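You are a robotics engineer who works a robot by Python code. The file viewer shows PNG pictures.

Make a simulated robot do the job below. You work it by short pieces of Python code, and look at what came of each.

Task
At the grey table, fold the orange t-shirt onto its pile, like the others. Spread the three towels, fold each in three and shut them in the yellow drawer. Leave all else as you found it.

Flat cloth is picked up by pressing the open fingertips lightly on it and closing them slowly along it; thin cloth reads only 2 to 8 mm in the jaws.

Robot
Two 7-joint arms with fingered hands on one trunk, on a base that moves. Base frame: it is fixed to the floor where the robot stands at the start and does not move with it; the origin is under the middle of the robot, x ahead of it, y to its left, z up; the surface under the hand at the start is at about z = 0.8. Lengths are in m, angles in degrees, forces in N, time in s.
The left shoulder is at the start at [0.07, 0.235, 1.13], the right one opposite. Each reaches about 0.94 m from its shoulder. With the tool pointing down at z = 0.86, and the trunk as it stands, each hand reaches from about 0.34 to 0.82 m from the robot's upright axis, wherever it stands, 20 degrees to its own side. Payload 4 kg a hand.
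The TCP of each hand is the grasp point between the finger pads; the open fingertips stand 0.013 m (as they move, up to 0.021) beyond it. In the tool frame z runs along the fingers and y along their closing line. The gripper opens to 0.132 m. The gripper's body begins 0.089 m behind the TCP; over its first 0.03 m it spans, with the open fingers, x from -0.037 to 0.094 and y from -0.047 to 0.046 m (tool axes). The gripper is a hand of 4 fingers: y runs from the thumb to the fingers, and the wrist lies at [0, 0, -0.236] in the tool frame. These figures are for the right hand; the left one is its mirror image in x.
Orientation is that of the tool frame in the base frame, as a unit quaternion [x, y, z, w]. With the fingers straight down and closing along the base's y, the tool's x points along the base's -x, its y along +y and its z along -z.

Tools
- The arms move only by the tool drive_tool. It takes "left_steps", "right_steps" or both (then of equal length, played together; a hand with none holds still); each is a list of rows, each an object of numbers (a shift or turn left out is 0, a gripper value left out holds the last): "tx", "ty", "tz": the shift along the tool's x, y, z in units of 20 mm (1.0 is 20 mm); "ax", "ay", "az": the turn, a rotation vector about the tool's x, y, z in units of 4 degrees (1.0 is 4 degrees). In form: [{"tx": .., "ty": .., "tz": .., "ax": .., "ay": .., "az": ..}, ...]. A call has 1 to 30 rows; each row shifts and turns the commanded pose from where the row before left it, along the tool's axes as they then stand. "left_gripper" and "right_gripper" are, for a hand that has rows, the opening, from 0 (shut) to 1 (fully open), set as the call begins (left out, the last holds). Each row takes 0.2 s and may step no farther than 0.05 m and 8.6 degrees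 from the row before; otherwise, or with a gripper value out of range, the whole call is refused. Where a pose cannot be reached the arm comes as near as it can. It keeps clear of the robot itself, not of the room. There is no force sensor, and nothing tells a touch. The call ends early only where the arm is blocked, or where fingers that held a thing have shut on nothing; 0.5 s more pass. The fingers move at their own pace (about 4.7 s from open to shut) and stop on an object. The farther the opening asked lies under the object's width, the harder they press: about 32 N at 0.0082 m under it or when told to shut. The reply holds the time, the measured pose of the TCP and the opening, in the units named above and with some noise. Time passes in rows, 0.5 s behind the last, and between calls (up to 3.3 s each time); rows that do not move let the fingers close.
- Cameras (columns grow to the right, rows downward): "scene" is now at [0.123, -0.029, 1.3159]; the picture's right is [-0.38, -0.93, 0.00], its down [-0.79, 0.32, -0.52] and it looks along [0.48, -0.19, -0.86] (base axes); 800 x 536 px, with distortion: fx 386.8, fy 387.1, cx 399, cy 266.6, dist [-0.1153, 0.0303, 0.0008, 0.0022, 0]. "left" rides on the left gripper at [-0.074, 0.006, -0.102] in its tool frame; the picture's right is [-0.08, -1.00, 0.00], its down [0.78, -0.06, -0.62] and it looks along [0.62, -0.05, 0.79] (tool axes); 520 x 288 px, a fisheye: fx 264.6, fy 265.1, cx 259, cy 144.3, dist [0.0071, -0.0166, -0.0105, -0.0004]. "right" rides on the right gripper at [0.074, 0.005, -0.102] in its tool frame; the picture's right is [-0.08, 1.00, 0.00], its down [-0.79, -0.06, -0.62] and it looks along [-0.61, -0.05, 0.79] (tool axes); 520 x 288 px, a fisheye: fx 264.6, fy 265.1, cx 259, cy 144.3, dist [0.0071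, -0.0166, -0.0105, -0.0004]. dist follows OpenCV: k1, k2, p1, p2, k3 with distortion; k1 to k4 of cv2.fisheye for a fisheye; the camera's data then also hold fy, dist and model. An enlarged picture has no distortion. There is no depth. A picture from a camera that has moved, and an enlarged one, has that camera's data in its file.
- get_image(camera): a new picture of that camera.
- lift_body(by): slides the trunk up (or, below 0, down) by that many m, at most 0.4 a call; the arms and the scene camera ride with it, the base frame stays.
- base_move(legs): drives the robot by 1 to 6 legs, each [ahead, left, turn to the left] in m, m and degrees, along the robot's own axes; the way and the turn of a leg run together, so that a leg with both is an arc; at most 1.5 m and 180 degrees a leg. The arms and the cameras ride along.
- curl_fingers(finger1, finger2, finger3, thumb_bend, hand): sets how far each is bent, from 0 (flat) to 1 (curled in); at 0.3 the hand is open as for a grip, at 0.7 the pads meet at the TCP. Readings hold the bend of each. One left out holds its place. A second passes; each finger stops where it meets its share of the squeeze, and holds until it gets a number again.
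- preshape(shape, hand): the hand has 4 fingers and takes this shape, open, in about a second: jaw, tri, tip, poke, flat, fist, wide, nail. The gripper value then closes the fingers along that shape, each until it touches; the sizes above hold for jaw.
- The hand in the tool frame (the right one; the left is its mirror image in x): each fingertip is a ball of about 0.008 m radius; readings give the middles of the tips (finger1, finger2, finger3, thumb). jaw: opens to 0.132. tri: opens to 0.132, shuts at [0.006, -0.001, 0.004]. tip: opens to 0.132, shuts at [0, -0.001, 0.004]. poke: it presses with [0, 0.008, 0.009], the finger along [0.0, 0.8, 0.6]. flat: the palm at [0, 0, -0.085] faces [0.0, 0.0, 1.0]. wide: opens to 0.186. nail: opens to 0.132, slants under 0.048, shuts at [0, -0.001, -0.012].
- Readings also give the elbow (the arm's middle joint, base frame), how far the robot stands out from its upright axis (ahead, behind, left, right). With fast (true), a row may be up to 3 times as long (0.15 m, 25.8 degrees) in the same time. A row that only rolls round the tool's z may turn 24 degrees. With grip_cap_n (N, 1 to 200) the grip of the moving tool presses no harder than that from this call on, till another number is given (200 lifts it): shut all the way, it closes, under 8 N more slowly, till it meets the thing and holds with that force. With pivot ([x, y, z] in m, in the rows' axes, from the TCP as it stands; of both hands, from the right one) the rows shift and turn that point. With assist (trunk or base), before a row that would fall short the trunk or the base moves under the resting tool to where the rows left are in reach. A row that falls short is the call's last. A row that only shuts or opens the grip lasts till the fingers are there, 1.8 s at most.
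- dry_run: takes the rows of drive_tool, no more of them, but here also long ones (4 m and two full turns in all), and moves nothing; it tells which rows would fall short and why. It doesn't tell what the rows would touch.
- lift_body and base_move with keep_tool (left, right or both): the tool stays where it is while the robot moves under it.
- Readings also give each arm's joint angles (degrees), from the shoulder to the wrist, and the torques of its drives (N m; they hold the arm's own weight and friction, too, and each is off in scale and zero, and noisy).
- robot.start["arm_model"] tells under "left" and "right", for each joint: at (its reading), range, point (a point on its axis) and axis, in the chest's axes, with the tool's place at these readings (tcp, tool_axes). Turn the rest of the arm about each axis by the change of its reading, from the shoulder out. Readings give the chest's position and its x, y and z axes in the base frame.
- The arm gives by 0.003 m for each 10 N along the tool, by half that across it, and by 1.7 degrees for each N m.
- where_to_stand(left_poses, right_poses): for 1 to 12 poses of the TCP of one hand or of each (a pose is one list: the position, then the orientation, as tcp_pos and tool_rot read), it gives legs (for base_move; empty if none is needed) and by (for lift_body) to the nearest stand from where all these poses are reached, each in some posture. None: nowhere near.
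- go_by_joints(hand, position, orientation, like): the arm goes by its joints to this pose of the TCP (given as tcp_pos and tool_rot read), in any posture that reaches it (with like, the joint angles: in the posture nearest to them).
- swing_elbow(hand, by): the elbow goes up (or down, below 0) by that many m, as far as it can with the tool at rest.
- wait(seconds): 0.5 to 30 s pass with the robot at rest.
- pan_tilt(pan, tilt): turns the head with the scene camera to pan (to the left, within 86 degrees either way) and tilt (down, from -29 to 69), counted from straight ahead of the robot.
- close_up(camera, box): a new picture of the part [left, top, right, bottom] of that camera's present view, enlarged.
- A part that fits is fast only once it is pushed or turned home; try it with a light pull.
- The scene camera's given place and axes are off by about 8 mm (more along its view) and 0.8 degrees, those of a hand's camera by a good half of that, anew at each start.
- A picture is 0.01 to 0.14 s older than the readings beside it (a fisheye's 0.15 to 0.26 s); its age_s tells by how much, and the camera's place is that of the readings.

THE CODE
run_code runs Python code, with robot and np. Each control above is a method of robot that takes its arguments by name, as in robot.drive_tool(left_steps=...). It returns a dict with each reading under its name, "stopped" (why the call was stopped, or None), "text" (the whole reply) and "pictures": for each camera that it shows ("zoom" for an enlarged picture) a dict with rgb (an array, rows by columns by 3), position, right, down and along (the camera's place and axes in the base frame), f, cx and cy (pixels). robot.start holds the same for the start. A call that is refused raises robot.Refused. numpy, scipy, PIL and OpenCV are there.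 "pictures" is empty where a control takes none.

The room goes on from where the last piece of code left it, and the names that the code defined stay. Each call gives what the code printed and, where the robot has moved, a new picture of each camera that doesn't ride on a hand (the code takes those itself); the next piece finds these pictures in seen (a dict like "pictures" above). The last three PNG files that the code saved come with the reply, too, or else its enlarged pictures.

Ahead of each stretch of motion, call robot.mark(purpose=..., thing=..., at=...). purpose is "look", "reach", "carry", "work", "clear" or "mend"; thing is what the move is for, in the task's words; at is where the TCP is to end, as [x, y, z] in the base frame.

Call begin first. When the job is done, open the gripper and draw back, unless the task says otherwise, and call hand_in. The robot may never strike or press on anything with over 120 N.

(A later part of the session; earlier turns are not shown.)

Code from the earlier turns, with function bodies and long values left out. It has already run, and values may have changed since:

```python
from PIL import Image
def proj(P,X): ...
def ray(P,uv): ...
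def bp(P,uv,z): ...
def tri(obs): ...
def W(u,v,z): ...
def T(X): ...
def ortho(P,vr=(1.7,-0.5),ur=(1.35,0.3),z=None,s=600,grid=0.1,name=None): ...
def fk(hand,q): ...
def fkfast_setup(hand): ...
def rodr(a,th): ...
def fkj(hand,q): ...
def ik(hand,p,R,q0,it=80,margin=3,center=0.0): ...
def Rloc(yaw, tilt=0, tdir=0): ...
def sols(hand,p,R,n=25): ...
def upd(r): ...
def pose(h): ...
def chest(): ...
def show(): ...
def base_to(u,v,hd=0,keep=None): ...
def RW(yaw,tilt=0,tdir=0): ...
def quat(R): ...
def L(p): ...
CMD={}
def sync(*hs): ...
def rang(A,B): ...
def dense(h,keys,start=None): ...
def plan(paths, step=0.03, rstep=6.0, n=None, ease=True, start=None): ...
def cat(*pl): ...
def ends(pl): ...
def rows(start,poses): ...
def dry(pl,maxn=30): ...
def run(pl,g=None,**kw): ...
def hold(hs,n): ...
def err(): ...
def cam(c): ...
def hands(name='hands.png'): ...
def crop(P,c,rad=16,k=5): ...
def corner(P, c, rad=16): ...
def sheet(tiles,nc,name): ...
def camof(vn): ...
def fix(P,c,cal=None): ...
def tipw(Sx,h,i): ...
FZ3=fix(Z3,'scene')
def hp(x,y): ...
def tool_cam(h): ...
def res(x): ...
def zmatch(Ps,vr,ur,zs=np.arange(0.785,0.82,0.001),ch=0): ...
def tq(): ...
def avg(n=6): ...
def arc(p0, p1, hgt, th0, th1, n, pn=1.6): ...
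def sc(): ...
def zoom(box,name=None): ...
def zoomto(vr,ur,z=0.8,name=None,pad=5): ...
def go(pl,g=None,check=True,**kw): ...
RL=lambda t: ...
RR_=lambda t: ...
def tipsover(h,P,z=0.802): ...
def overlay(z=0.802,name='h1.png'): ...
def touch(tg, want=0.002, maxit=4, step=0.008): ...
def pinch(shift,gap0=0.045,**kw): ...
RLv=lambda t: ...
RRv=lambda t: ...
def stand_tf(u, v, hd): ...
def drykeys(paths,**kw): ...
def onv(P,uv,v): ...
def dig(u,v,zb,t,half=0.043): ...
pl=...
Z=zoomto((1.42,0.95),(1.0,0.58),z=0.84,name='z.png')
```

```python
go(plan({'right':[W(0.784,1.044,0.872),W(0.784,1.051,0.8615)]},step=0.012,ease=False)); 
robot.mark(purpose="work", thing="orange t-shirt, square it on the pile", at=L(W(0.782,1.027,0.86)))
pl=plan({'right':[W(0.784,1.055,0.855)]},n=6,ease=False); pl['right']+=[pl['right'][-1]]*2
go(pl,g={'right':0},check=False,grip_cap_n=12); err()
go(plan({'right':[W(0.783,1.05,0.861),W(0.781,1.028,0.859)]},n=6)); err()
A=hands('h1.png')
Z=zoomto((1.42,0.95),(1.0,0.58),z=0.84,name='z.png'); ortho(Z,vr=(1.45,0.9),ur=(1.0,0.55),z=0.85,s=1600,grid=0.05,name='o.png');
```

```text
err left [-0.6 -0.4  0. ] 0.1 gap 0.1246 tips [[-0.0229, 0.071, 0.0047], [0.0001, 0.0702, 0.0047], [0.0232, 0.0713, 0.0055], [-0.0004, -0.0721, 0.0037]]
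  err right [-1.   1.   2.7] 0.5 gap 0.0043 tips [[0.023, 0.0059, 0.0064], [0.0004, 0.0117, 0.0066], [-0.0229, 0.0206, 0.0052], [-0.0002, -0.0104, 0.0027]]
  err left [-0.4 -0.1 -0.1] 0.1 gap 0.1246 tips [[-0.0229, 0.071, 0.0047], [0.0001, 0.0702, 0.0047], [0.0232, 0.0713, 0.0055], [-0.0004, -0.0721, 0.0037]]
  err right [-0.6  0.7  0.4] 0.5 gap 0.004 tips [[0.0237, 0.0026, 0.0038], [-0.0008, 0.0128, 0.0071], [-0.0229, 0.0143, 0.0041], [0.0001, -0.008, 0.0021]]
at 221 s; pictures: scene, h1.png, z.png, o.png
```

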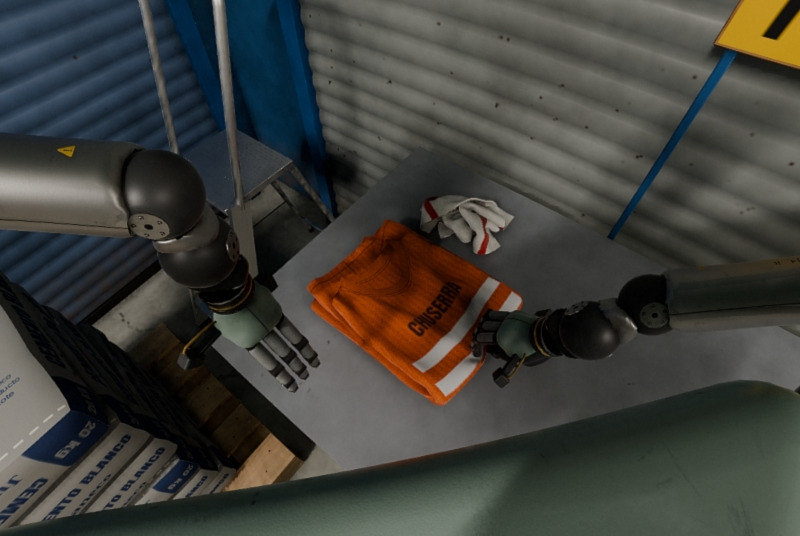

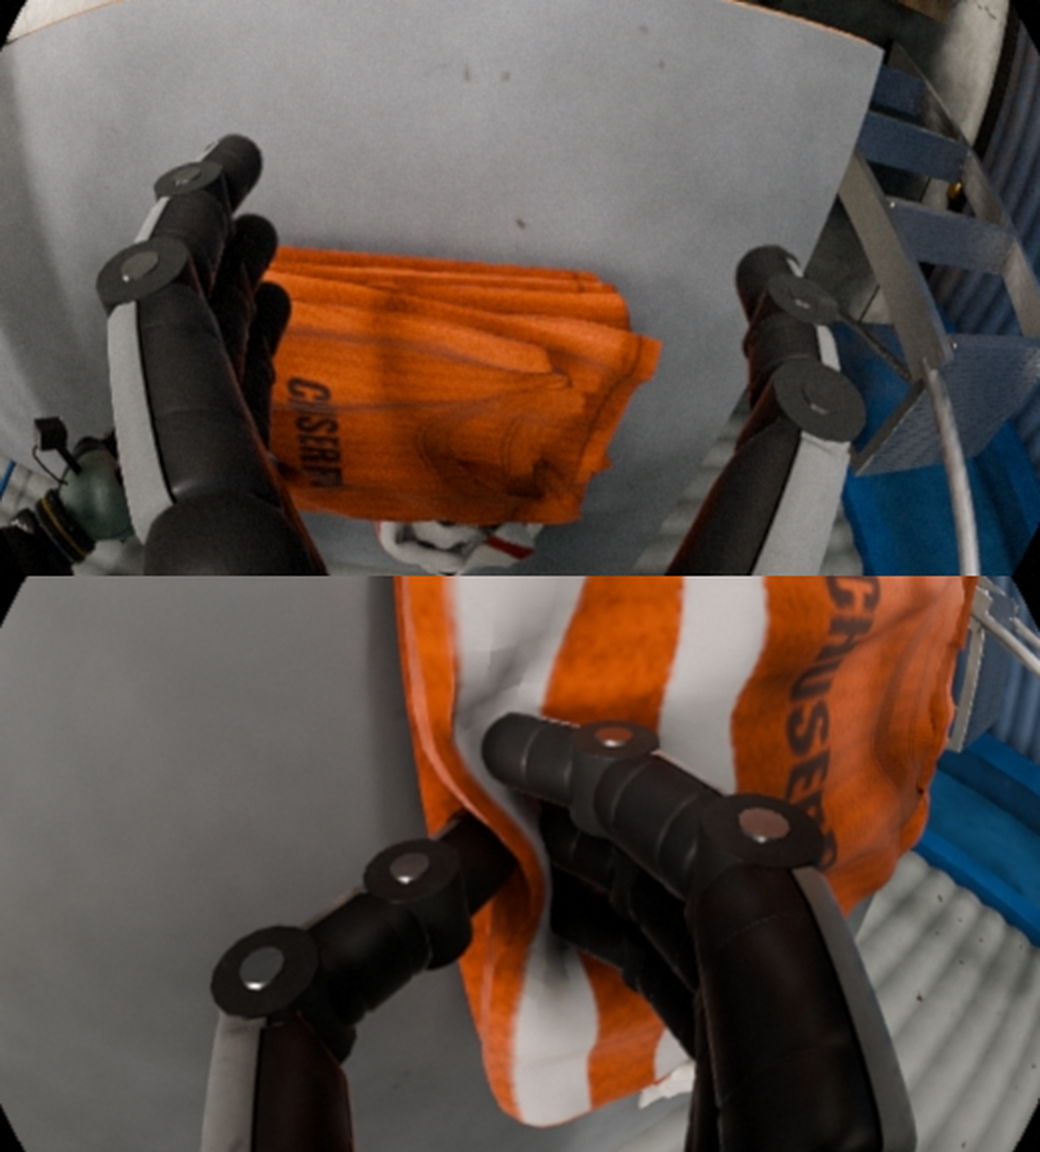

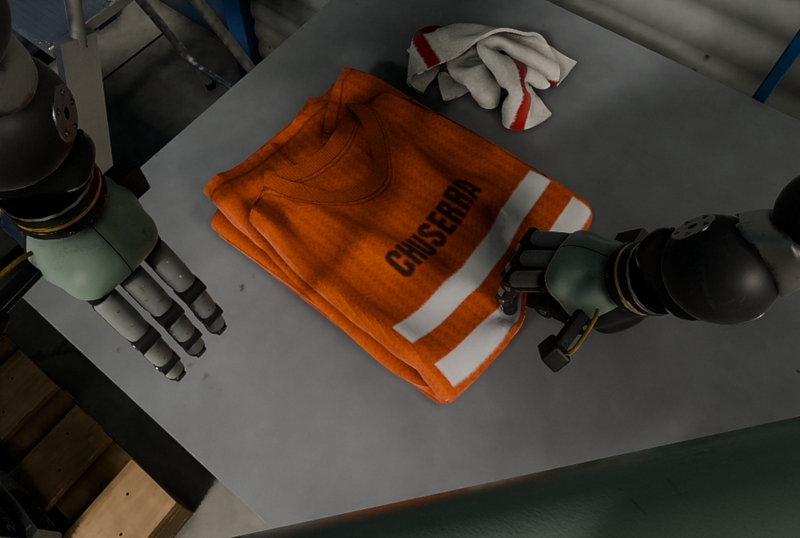

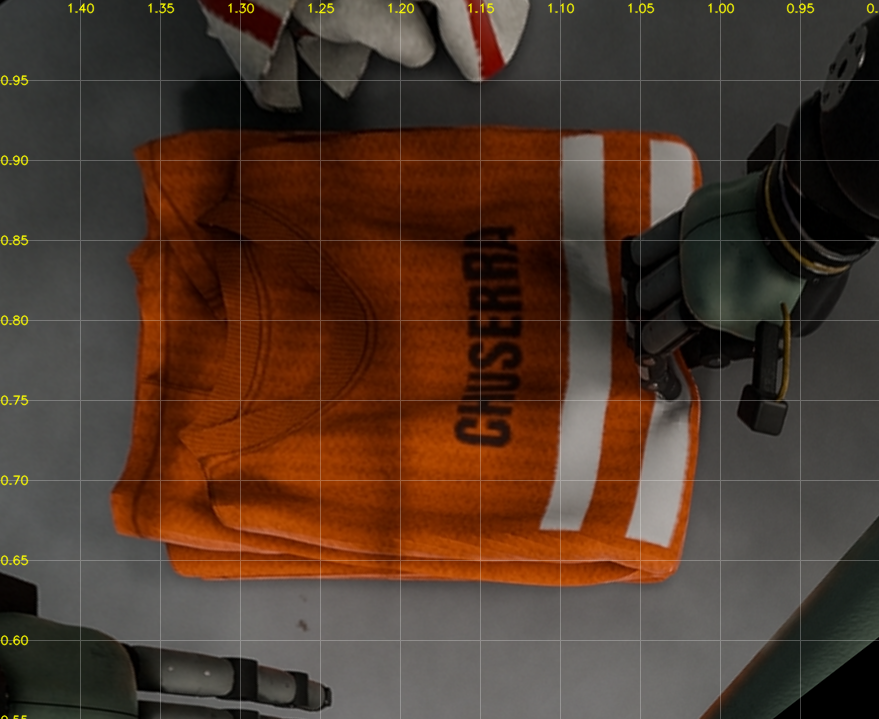

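```python
go(plan({'right':[W(0.78,1.008,0.861)]},n=5))
robot.mark(purpose="clear", thing="orange t-shirt, its fold", at=L(W(0.80,1.0,0.92)))
pl=plan({'right':[W(0.78,1.003,0.859)]},n=6,ease=False)
pl=cat(pl,plan({'right':[W(0.78,0.985,0.878),(W(0.83,1.02,0.935),RRv(20)),(W(0.93,1.16,0.96),RRv(4))]},start=ends(pl),step=0.025))
go(pl,g={'right':0.05},grip_cap_n=200); sync(); show()
A=hands('h1.png')
Z=zoomto((1.42,0.95),(1.0,0.58),z=0.84,name='z.png'); ortho(Z,vr=(1.45,0.9),ur=(1.0,0.55),z=0.85,s=1600,grid=0.05,name='o.png');
```

```text
t 227.3 base uv [0.3753 0.8918] hd 48.3 chest z 1.3177 out [0.64, 0.29, 0.48, 0.52]
  left [0.5195 1.2702 0.979 ] y [ 0.   -1.    0.01] z [ 0.01 -0.01 -1.  ] gap 0.1246 q [109.4, 33.7, -118.0, 132.2, -66.3, 0.9, 46.4] elb [0.31 1.43 1.4 ]
  right [0.9284 1.1594 0.9605] y [0.   1.   0.08] z [ 0.    0.08 -1.  ] gap 0.0499 q [96.7, 41.6, -107.9, 94.5, -71.9, 2.9, 101.3] elb [0.94 0.86 1.34]
at 227 s; pictures: scene, h1.png, z.png, o.png
```

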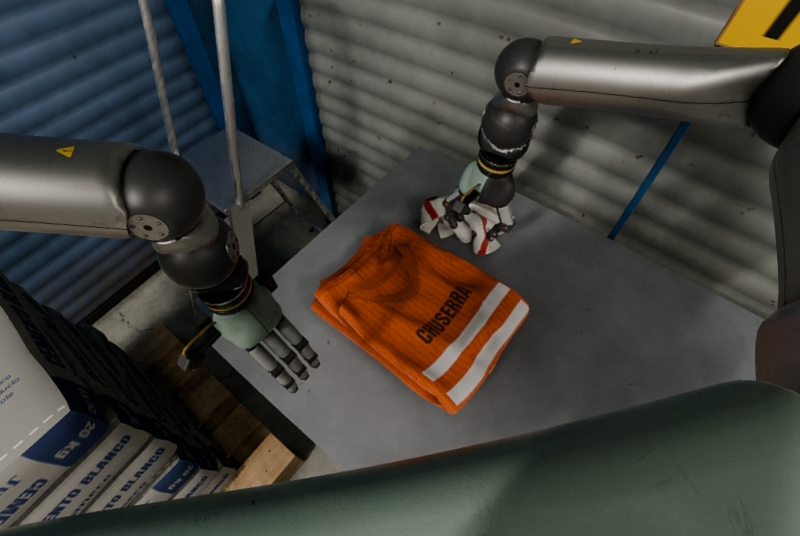

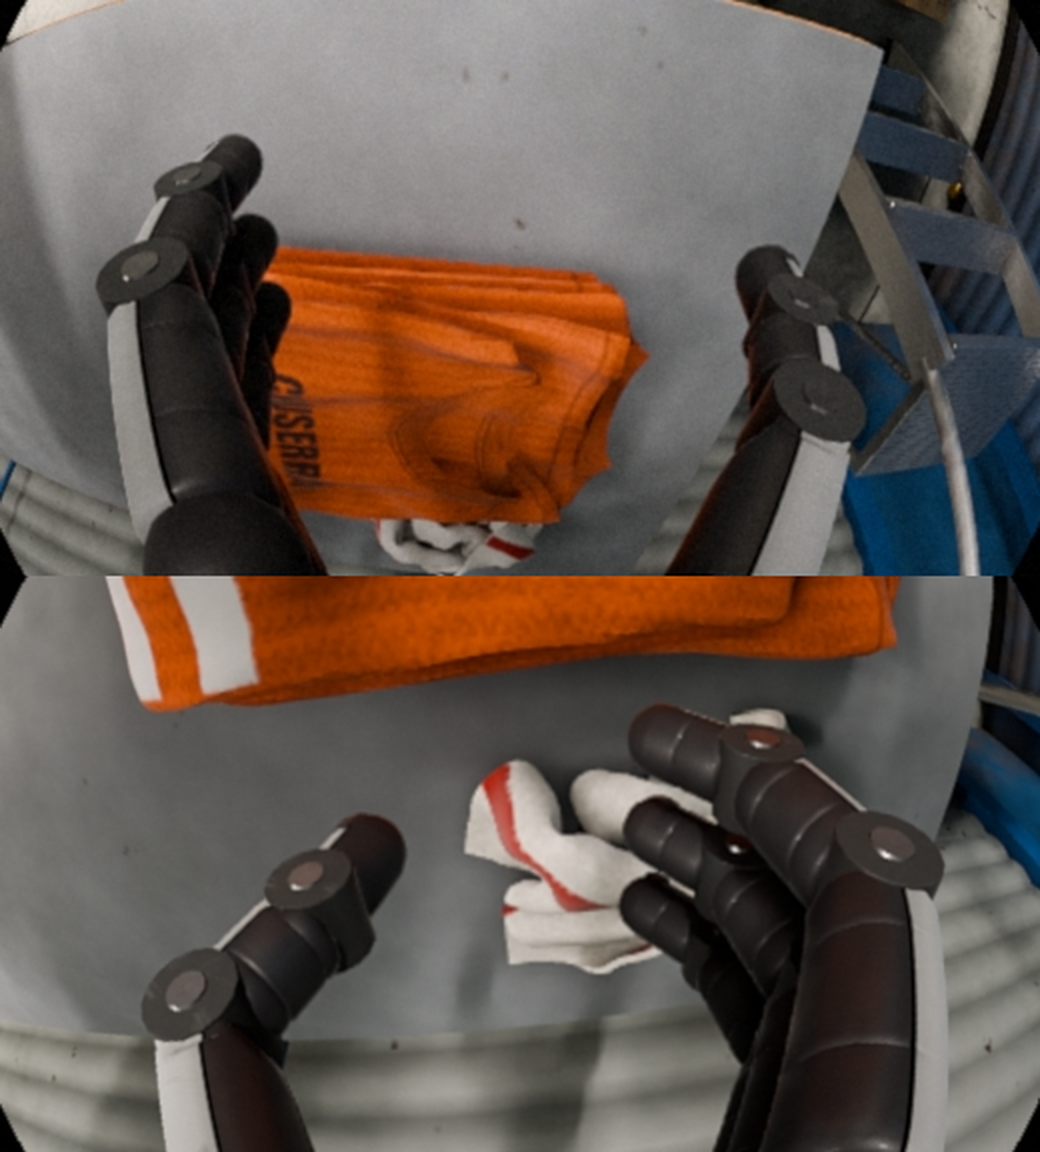

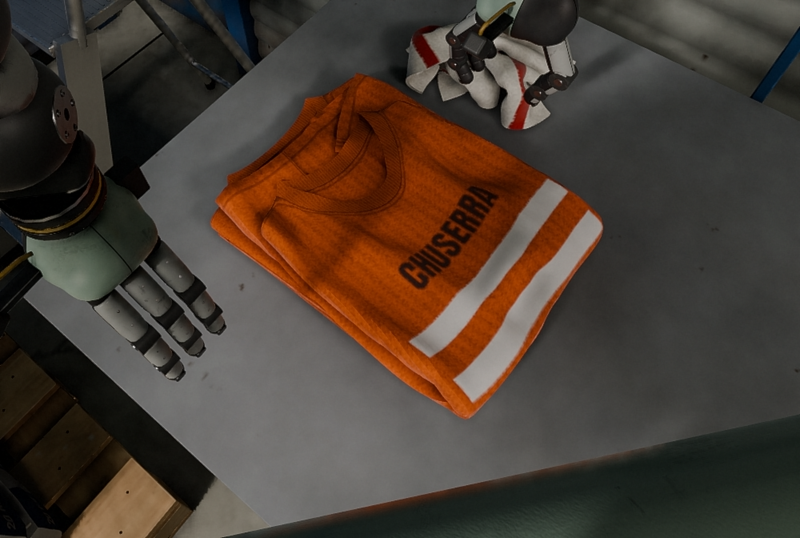

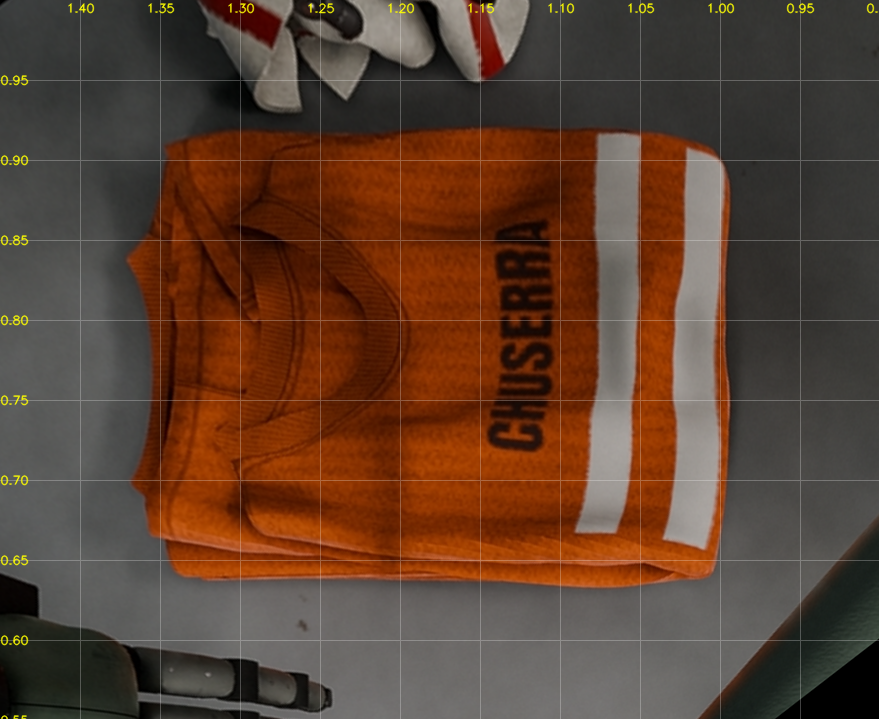

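```python
robot.mark(purpose="mend", thing="orange t-shirt, shoulders over the hem", at=L(W(0.688,1.325,0.86)))
pl=plan({'left':[(W(0.66,1.284,0.93),RLv(-3)),(W(0.688,1.284,0.878),RLv(-4.5))],'right':[(W(0.895,1.262,0.925),RRv(-2)),(W(0.888,1.278,0.883),RRv(-4))]},n=14)
go(pl,g={'left':0.045,'right':0.053}); err()
A=overlay(0.845,'h2.png')
touch({'left':(0.688,1.284,0.854),'right':(0.888,1.278,0.859)},want=0.0014,step=0.012,maxit=3); tq(); err()
A=hands('h1.png')
```

```text
err left [-0.7 -0.  -0.8] 0.3 gap 0.045 tips [[-0.0231, 0.0301, 0.0048], [0.0004, 0.0303, 0.0053], [0.023, 0.0299, 0.0059], [0.0001, -0.0322, 0.0024]]
  err right [ 1.3 -0.4 -0.6] 0.4 gap 0.0518 tips [[0.0231, 0.0354, 0.0053], [-0.0004, 0.0339, 0.0057], [-0.0227, 0.0342, 0.0049], [-0.0004, -0.0368, 0.0034]]
  give {'left': (np.float64(2.1), np.float64(0.8561)), 'right': (np.float64(2.1), np.float64(0.8611))}
  tq [24.66, 1.27, 6.71, -1.57, 0.36, 0.03, -0.05] [20.74, -1.41, 3.19, -2.85, 0.08, 0.19, 0.07]
  err left [-0.3 -0.2  2.1] 0.1 gap 0.0456 tips [[-0.0227, 0.0311, 0.0054], [0.0004, 0.0303, 0.0053], [0.0236, 0.0315, 0.0055], [0.0001, -0.0322, 0.0024]]
  err right [1.9 0.3 2.1] 0.4 gap 0.0518 tips [[0.0227, 0.0337, 0.0053], [-0.0002, 0.0336, 0.0046], [-0.0227, 0.0342, 0.0049], [-0.0004, -0.0368, 0.0034]]
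at 232 s; pictures: scene, h2.png, h1.png
```

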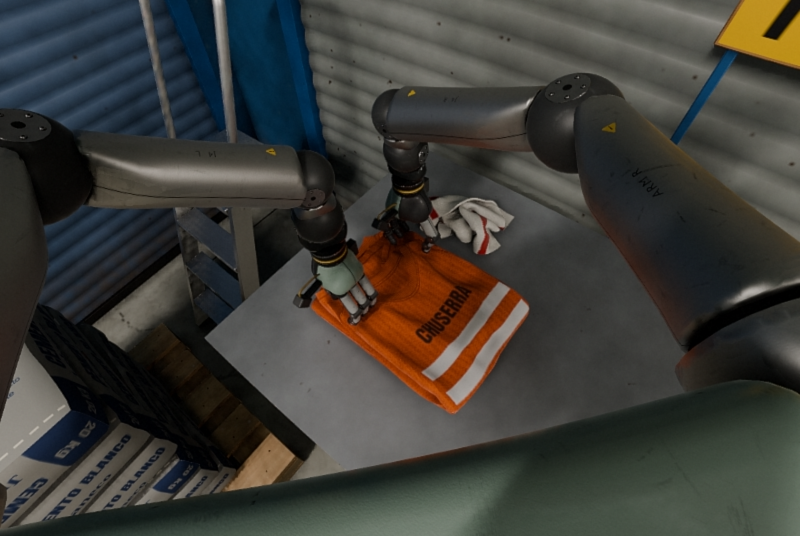

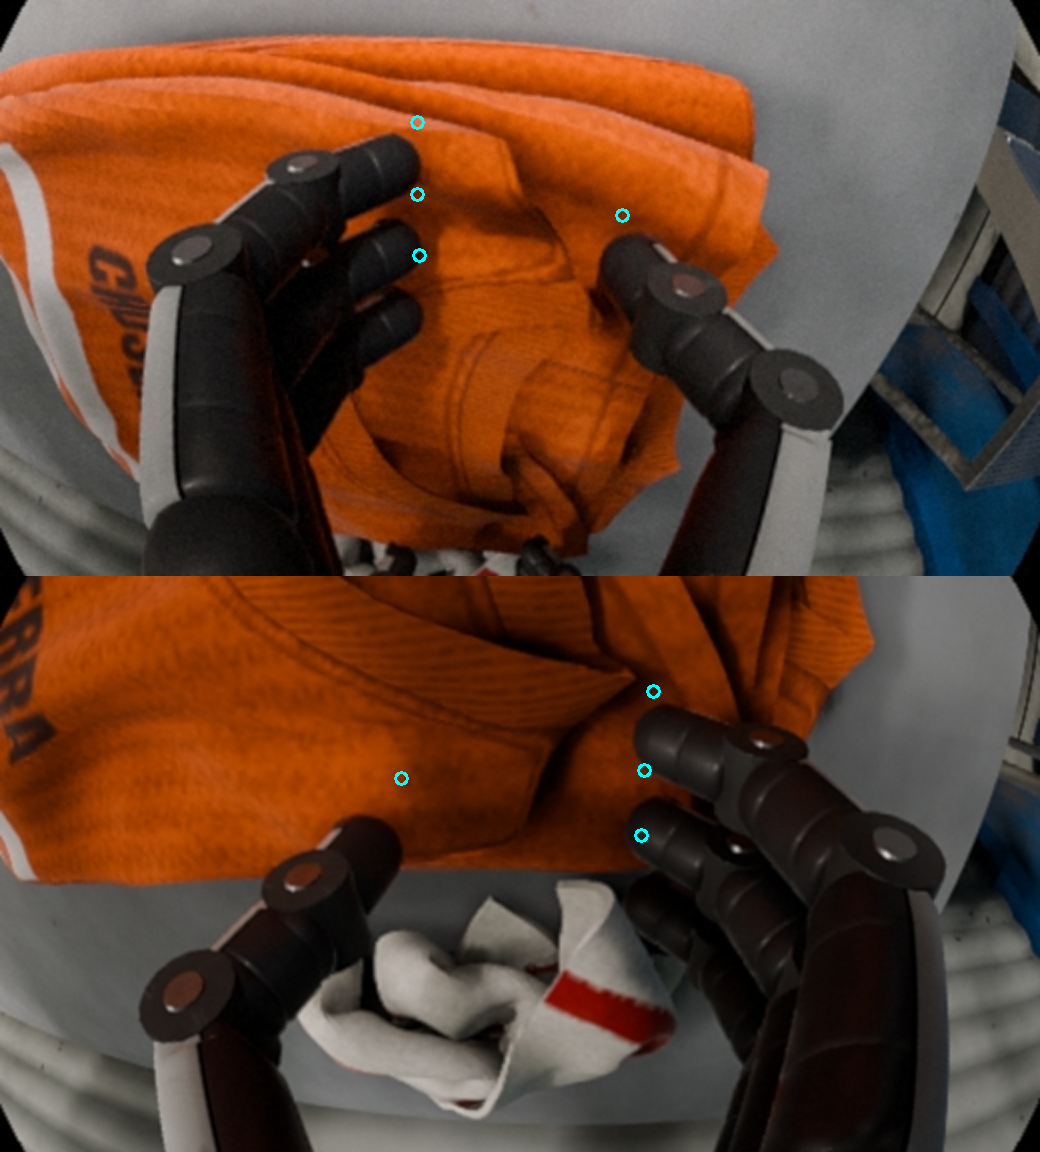

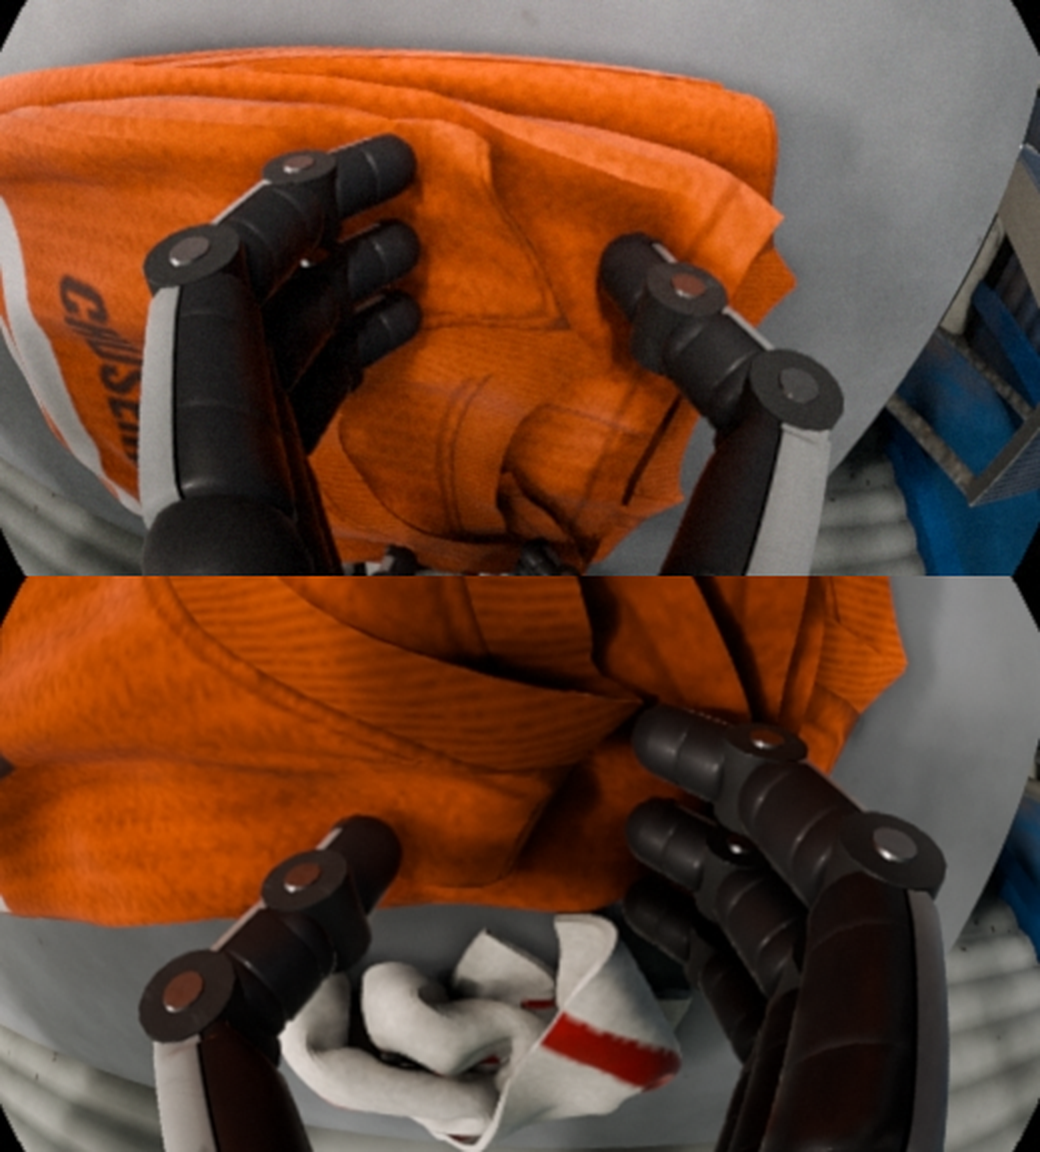

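```python
pl=plan({'left':[W(0.688,1.264,0.856)],'right':[W(0.888,1.255,0.861)]},n=9,ease=False)
for h in pl: pl[h]=[(np.r_[p[:2],pl[h][-1][0][2]],R) for p,R in pl[h]]; pl[h]+=[pl[h][-1]]*2
go(pl,g={'left':0,'right':0},check=False,grip_cap_n=15); err()
A=hands('h1.png')
```

```text
err left [ 0.1 -1.2  2.5] 0.2 gap 0.0 tips [[-0.023, 0.007, 0.0073], [0.0002, 0.006, 0.0066], [0.0234, 0.0011, 0.0059], [0.0005, -0.0151, 0.0048]]
  err right [1.7 1.1 1.8] 0.3 gap 0.0003 tips [[0.0228, 0.0046, 0.0057], [-0.0001, 0.0088, 0.0058], [-0.0225, 0.0045, 0.0061], [-0.0002, -0.0157, 0.0039]]
at 235 s; pictures: scene, h1.png
```

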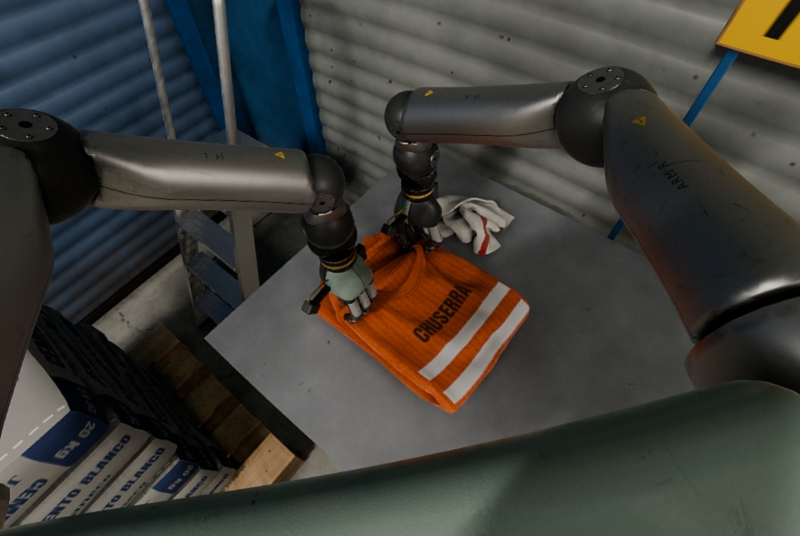

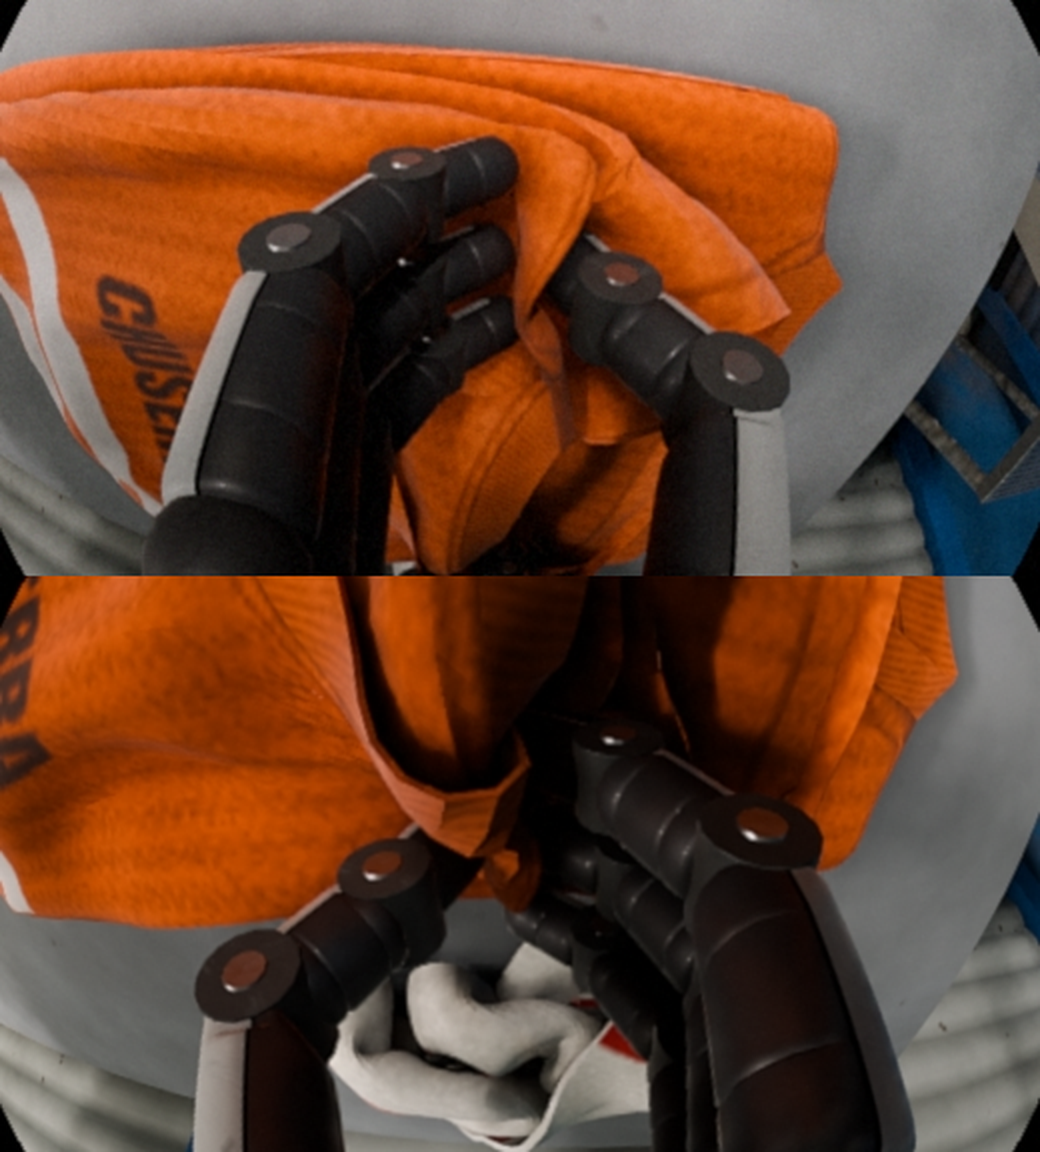

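```python
pl=plan({'left':[W(0.687,1.268,0.875),W(0.684,1.30,0.881),W(0.682,1.32,0.872)],'right':[W(0.888,1.259,0.88),W(0.89,1.295,0.886),W(0.892,1.316,0.877)]},step=0.012)
go(pl); err()
A=hands('h1.png')
Z=zoomto((1.42,0.95),(1.0,0.58),z=0.84,name='z.png'); ortho(Z,vr=(1.45,0.9),ur=(1.0,0.55),z=0.85,s=1600,grid=0.05,name='o.png');
```

```text
err left [-0.4 -0.4 -1. ] 0.3 gap 0.0 tips [[-0.0236, -0.0007, 0.002], [0.0007, 0.0068, 0.0052], [0.0233, -0.005, 0.0032], [0.0002, -0.0108, 0.0016]]
  err right [1.8 0.9 0. ] 0.3 gap 0.0 tips [[0.0232, 0.0014, 0.0041], [0.0006, 0.0088, 0.0071], [-0.0227, -0.0034, 0.0019], [0.0004, -0.011, 0.0027]]
at 241 s; pictures: scene, h1.png, z.png, o.png
```

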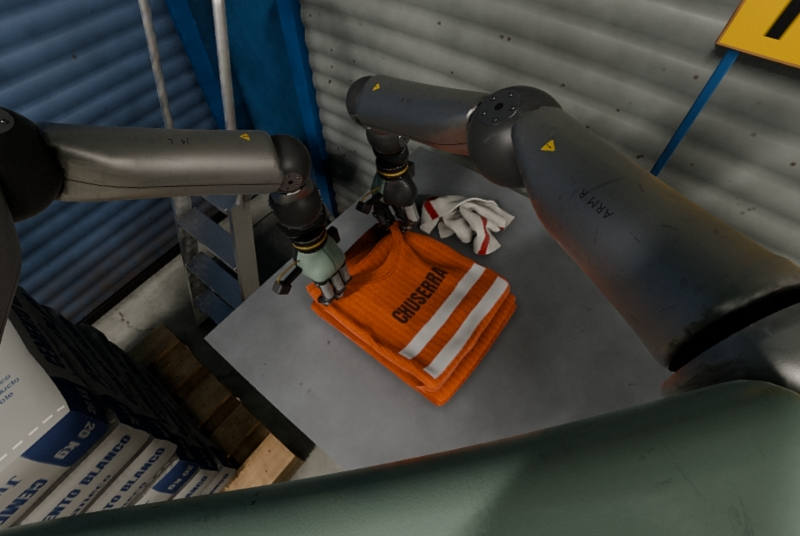

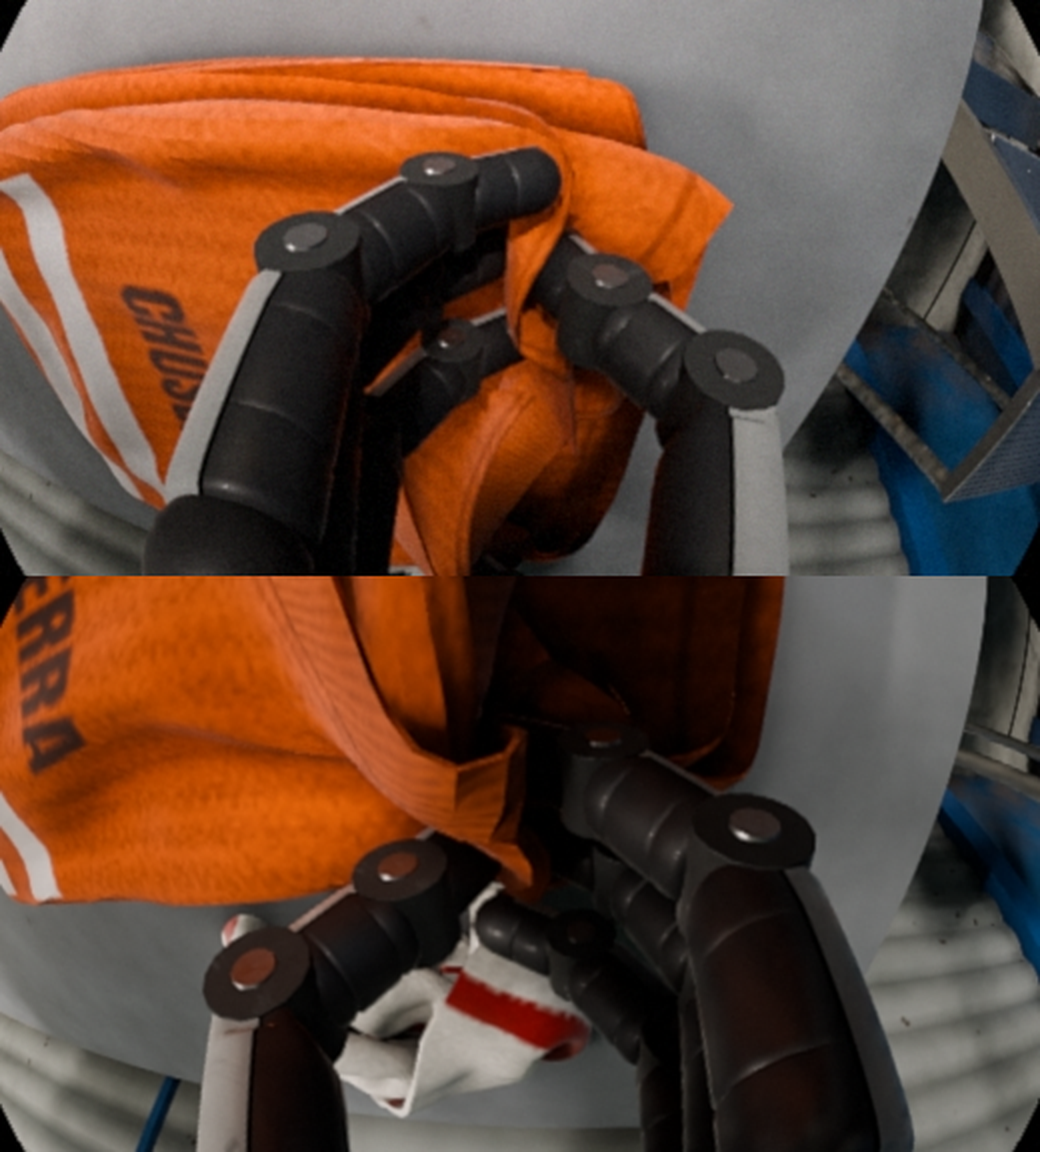

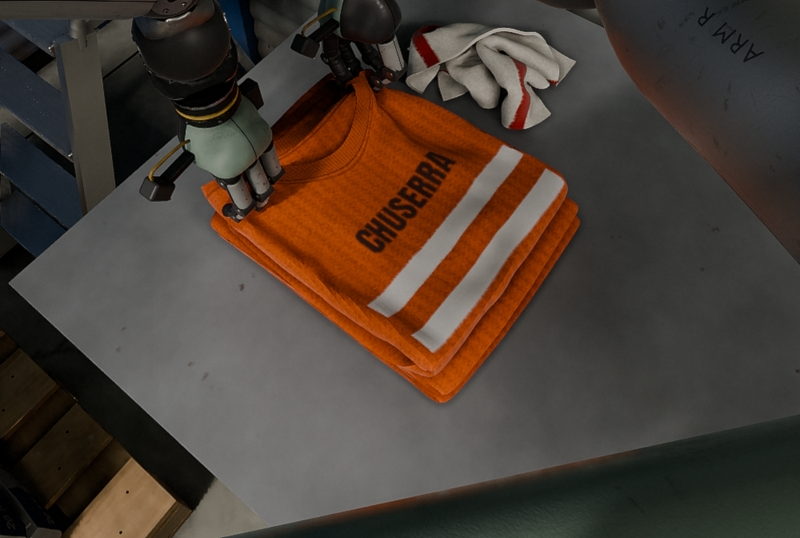

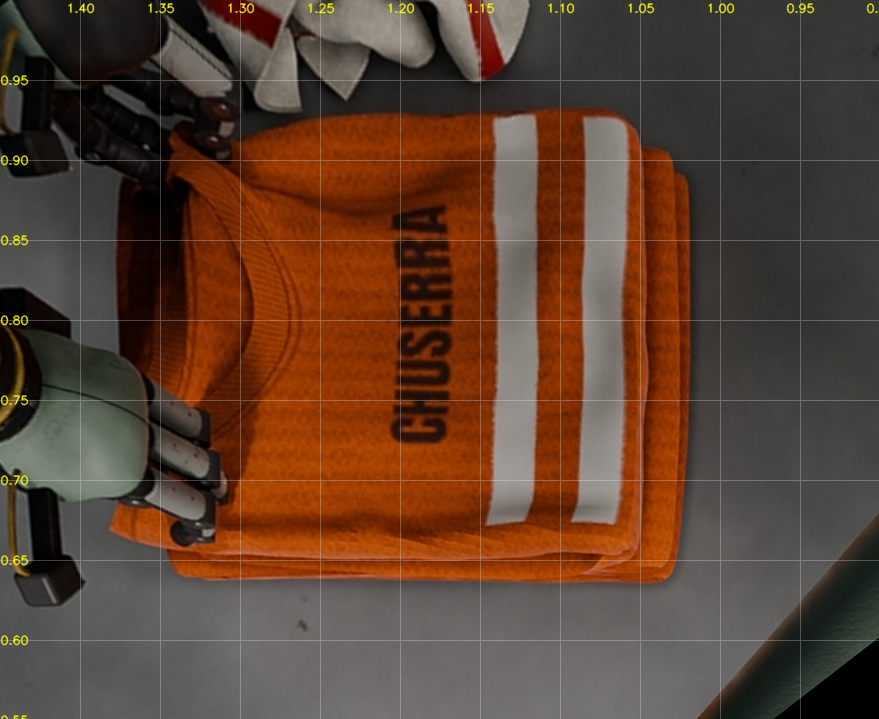

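```python
robot.mark(purpose="clear", thing="orange t-shirt on its pile", at=L(W(0.55,1.30,0.98)))
pl=plan({'left':[(dig(0.682,1.305,0.855,3,0.02),RLv(3)),(dig(0.68,1.315,0.853,10,0.031),RLv(10))],'right':[(dig(0.892,1.298,0.86,3,0.02),RRv(3)),(dig(0.893,1.306,0.858,12,0.031),RRv(12))]},n=9,ease=False)
pl=cat(pl,plan({'left':[(dig(0.678,1.342,0.852,14,0.031),RLv(14)),(dig(0.675,1.345,0.89,14,0.031),RLv(14)),(W(0.54,1.29,0.98),RLv(0))],'right':[(dig(0.895,1.337,0.857,16,0.031),RRv(16)),(dig(0.897,1.34,0.895,16,0.031),RRv(16)),(W(0.99,1.12,0.97),RRv(0))]},start=ends(pl),step=0.022))
go(pl,g={'left':0.045,'right':0.045},grip_cap_n=200); sync(); show()
A=hands('h1.png')
Z=zoomto((1.42,0.95),(1.0,0.58),z=0.84,name='z.png'); ortho(Z,vr=(1.45,0.9),ur=(1.0,0.55),z=0.85,s=1600,grid=0.05,name='o.png');
```

```text
t 247.9 base uv [0.3753 0.8918] hd 48.3 chest z 1.3169 out [0.65, 0.29, 0.47, 0.53]
  left [0.5409 1.2897 0.9797] y [-0.01 -1.   -0.01] z [-0.01  0.01 -1.  ] gap 0.0453 q [109.1, 31.9, -117.6, 126.5, -67.3, 2.9, 42.6] elb [0.32 1.43 1.4 ]
  right [0.991  1.1203 0.9699] y [-0.  1.  0.] z [-0.  0. -1.] gap 0.045 q [104.0, 42.3, -118.8, 87.3, -70.9, 11.0, 92.6] elb [0.94 0.85 1.37]
at 248 s; pictures: scene, h1.png, z.png, o.png
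```

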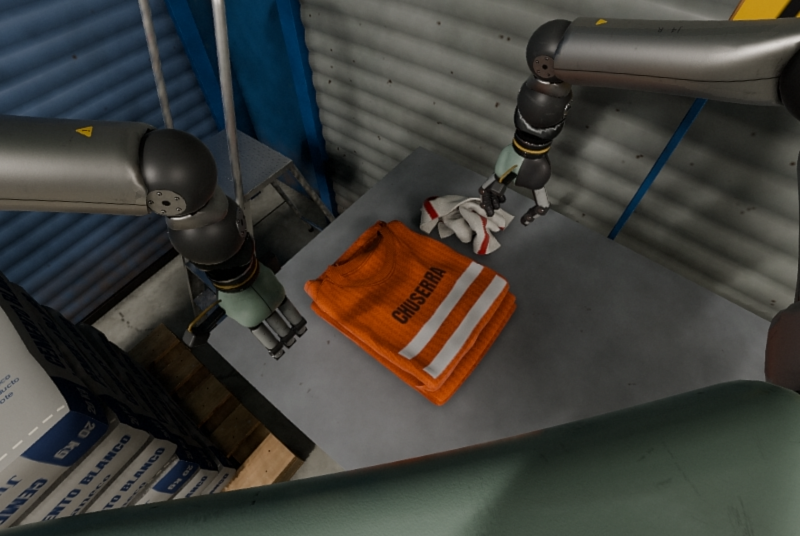

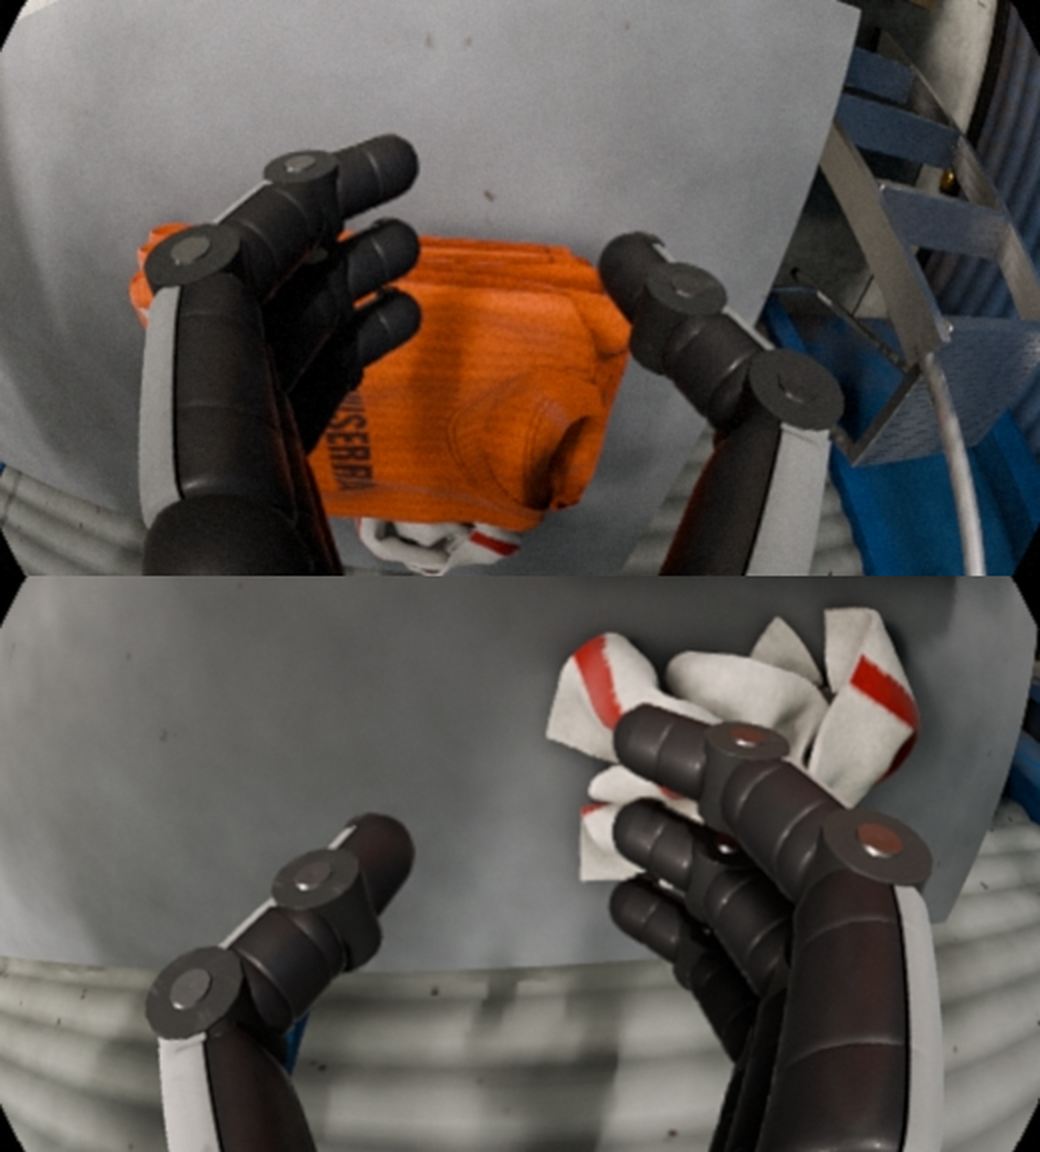

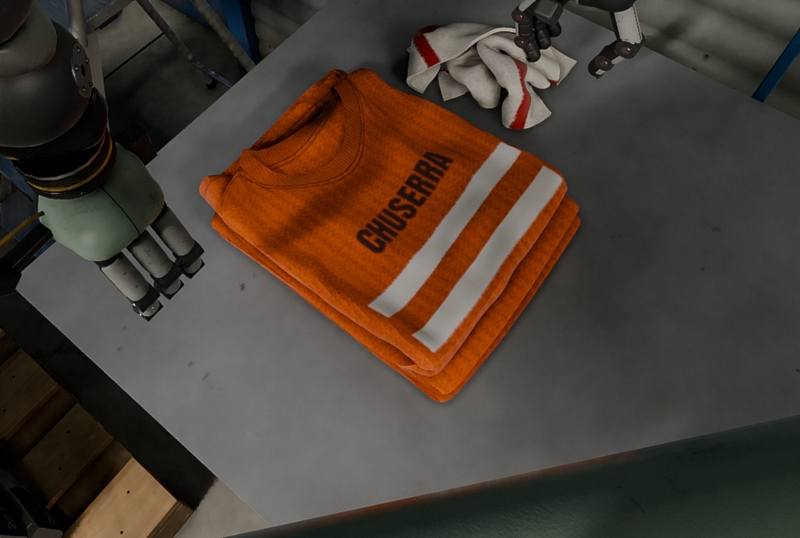

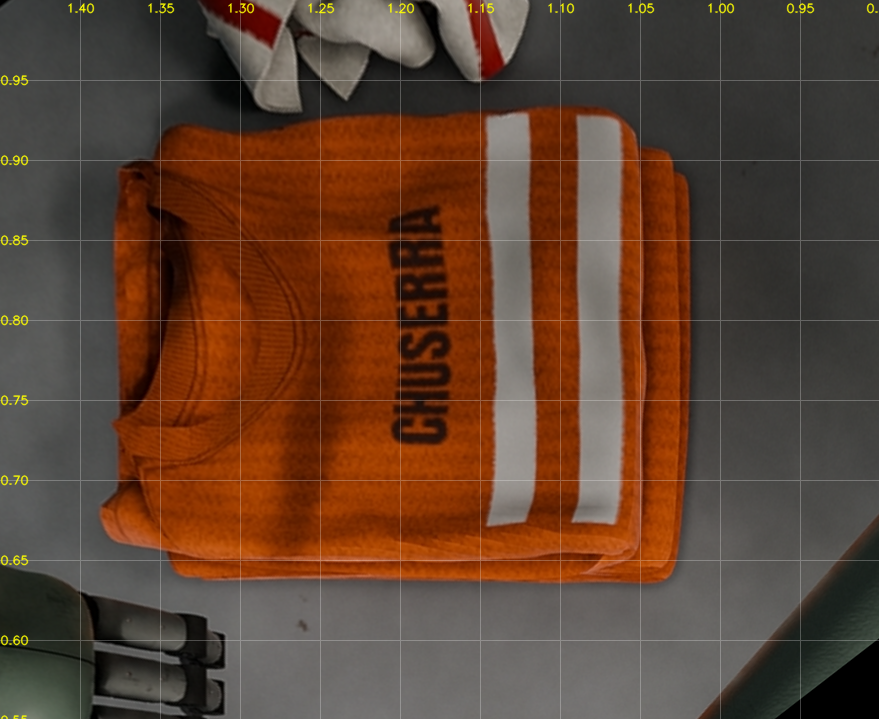

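```python
Zw=zoomto((1.36,1.08),(1.16,0.93),z=0.82,name='z.png')
r=robot.close_up(camera='right',box=[255,0,475,165]); ZR=fix(r['pictures']['zoom'],'right'); Image.fromarray(ZR['rgb']).resize((1040,int(1040*ZR['rgb'].shape[0]/ZR['rgb'].shape[1])),Image.LANCZOS).save('za.png')
AR=fix(A[1],'right')
for nm,a,b in[('B',(550,113),hp(546,737)),('A',(577,62),hp(580,881)),('D',(423,94),hp(826,610)),('C',(444,100),hp(779,617))]:
    X,e=tri([(Z,a),(AR,b)]); print(nm,T(X),np.round(e,4))
ortho(FZ3,vr=(1.40,1.05),ur=(1.2,0.92),z=0.806,s=2600,grid=0.05,name='o.png');
```

```text
B [1.0387 1.1319 0.8007] [0.0004 0.0004]
A [1.1588 1.1512 0.7791] [0.0005 0.0005]
D [0.9613 1.2809 0.8091] [0.0034 0.0034]
C [0.9683 1.2525 0.81  ] [0.0028 0.0028]
at 248 s; pictures: z.png, za.png, o.png
```

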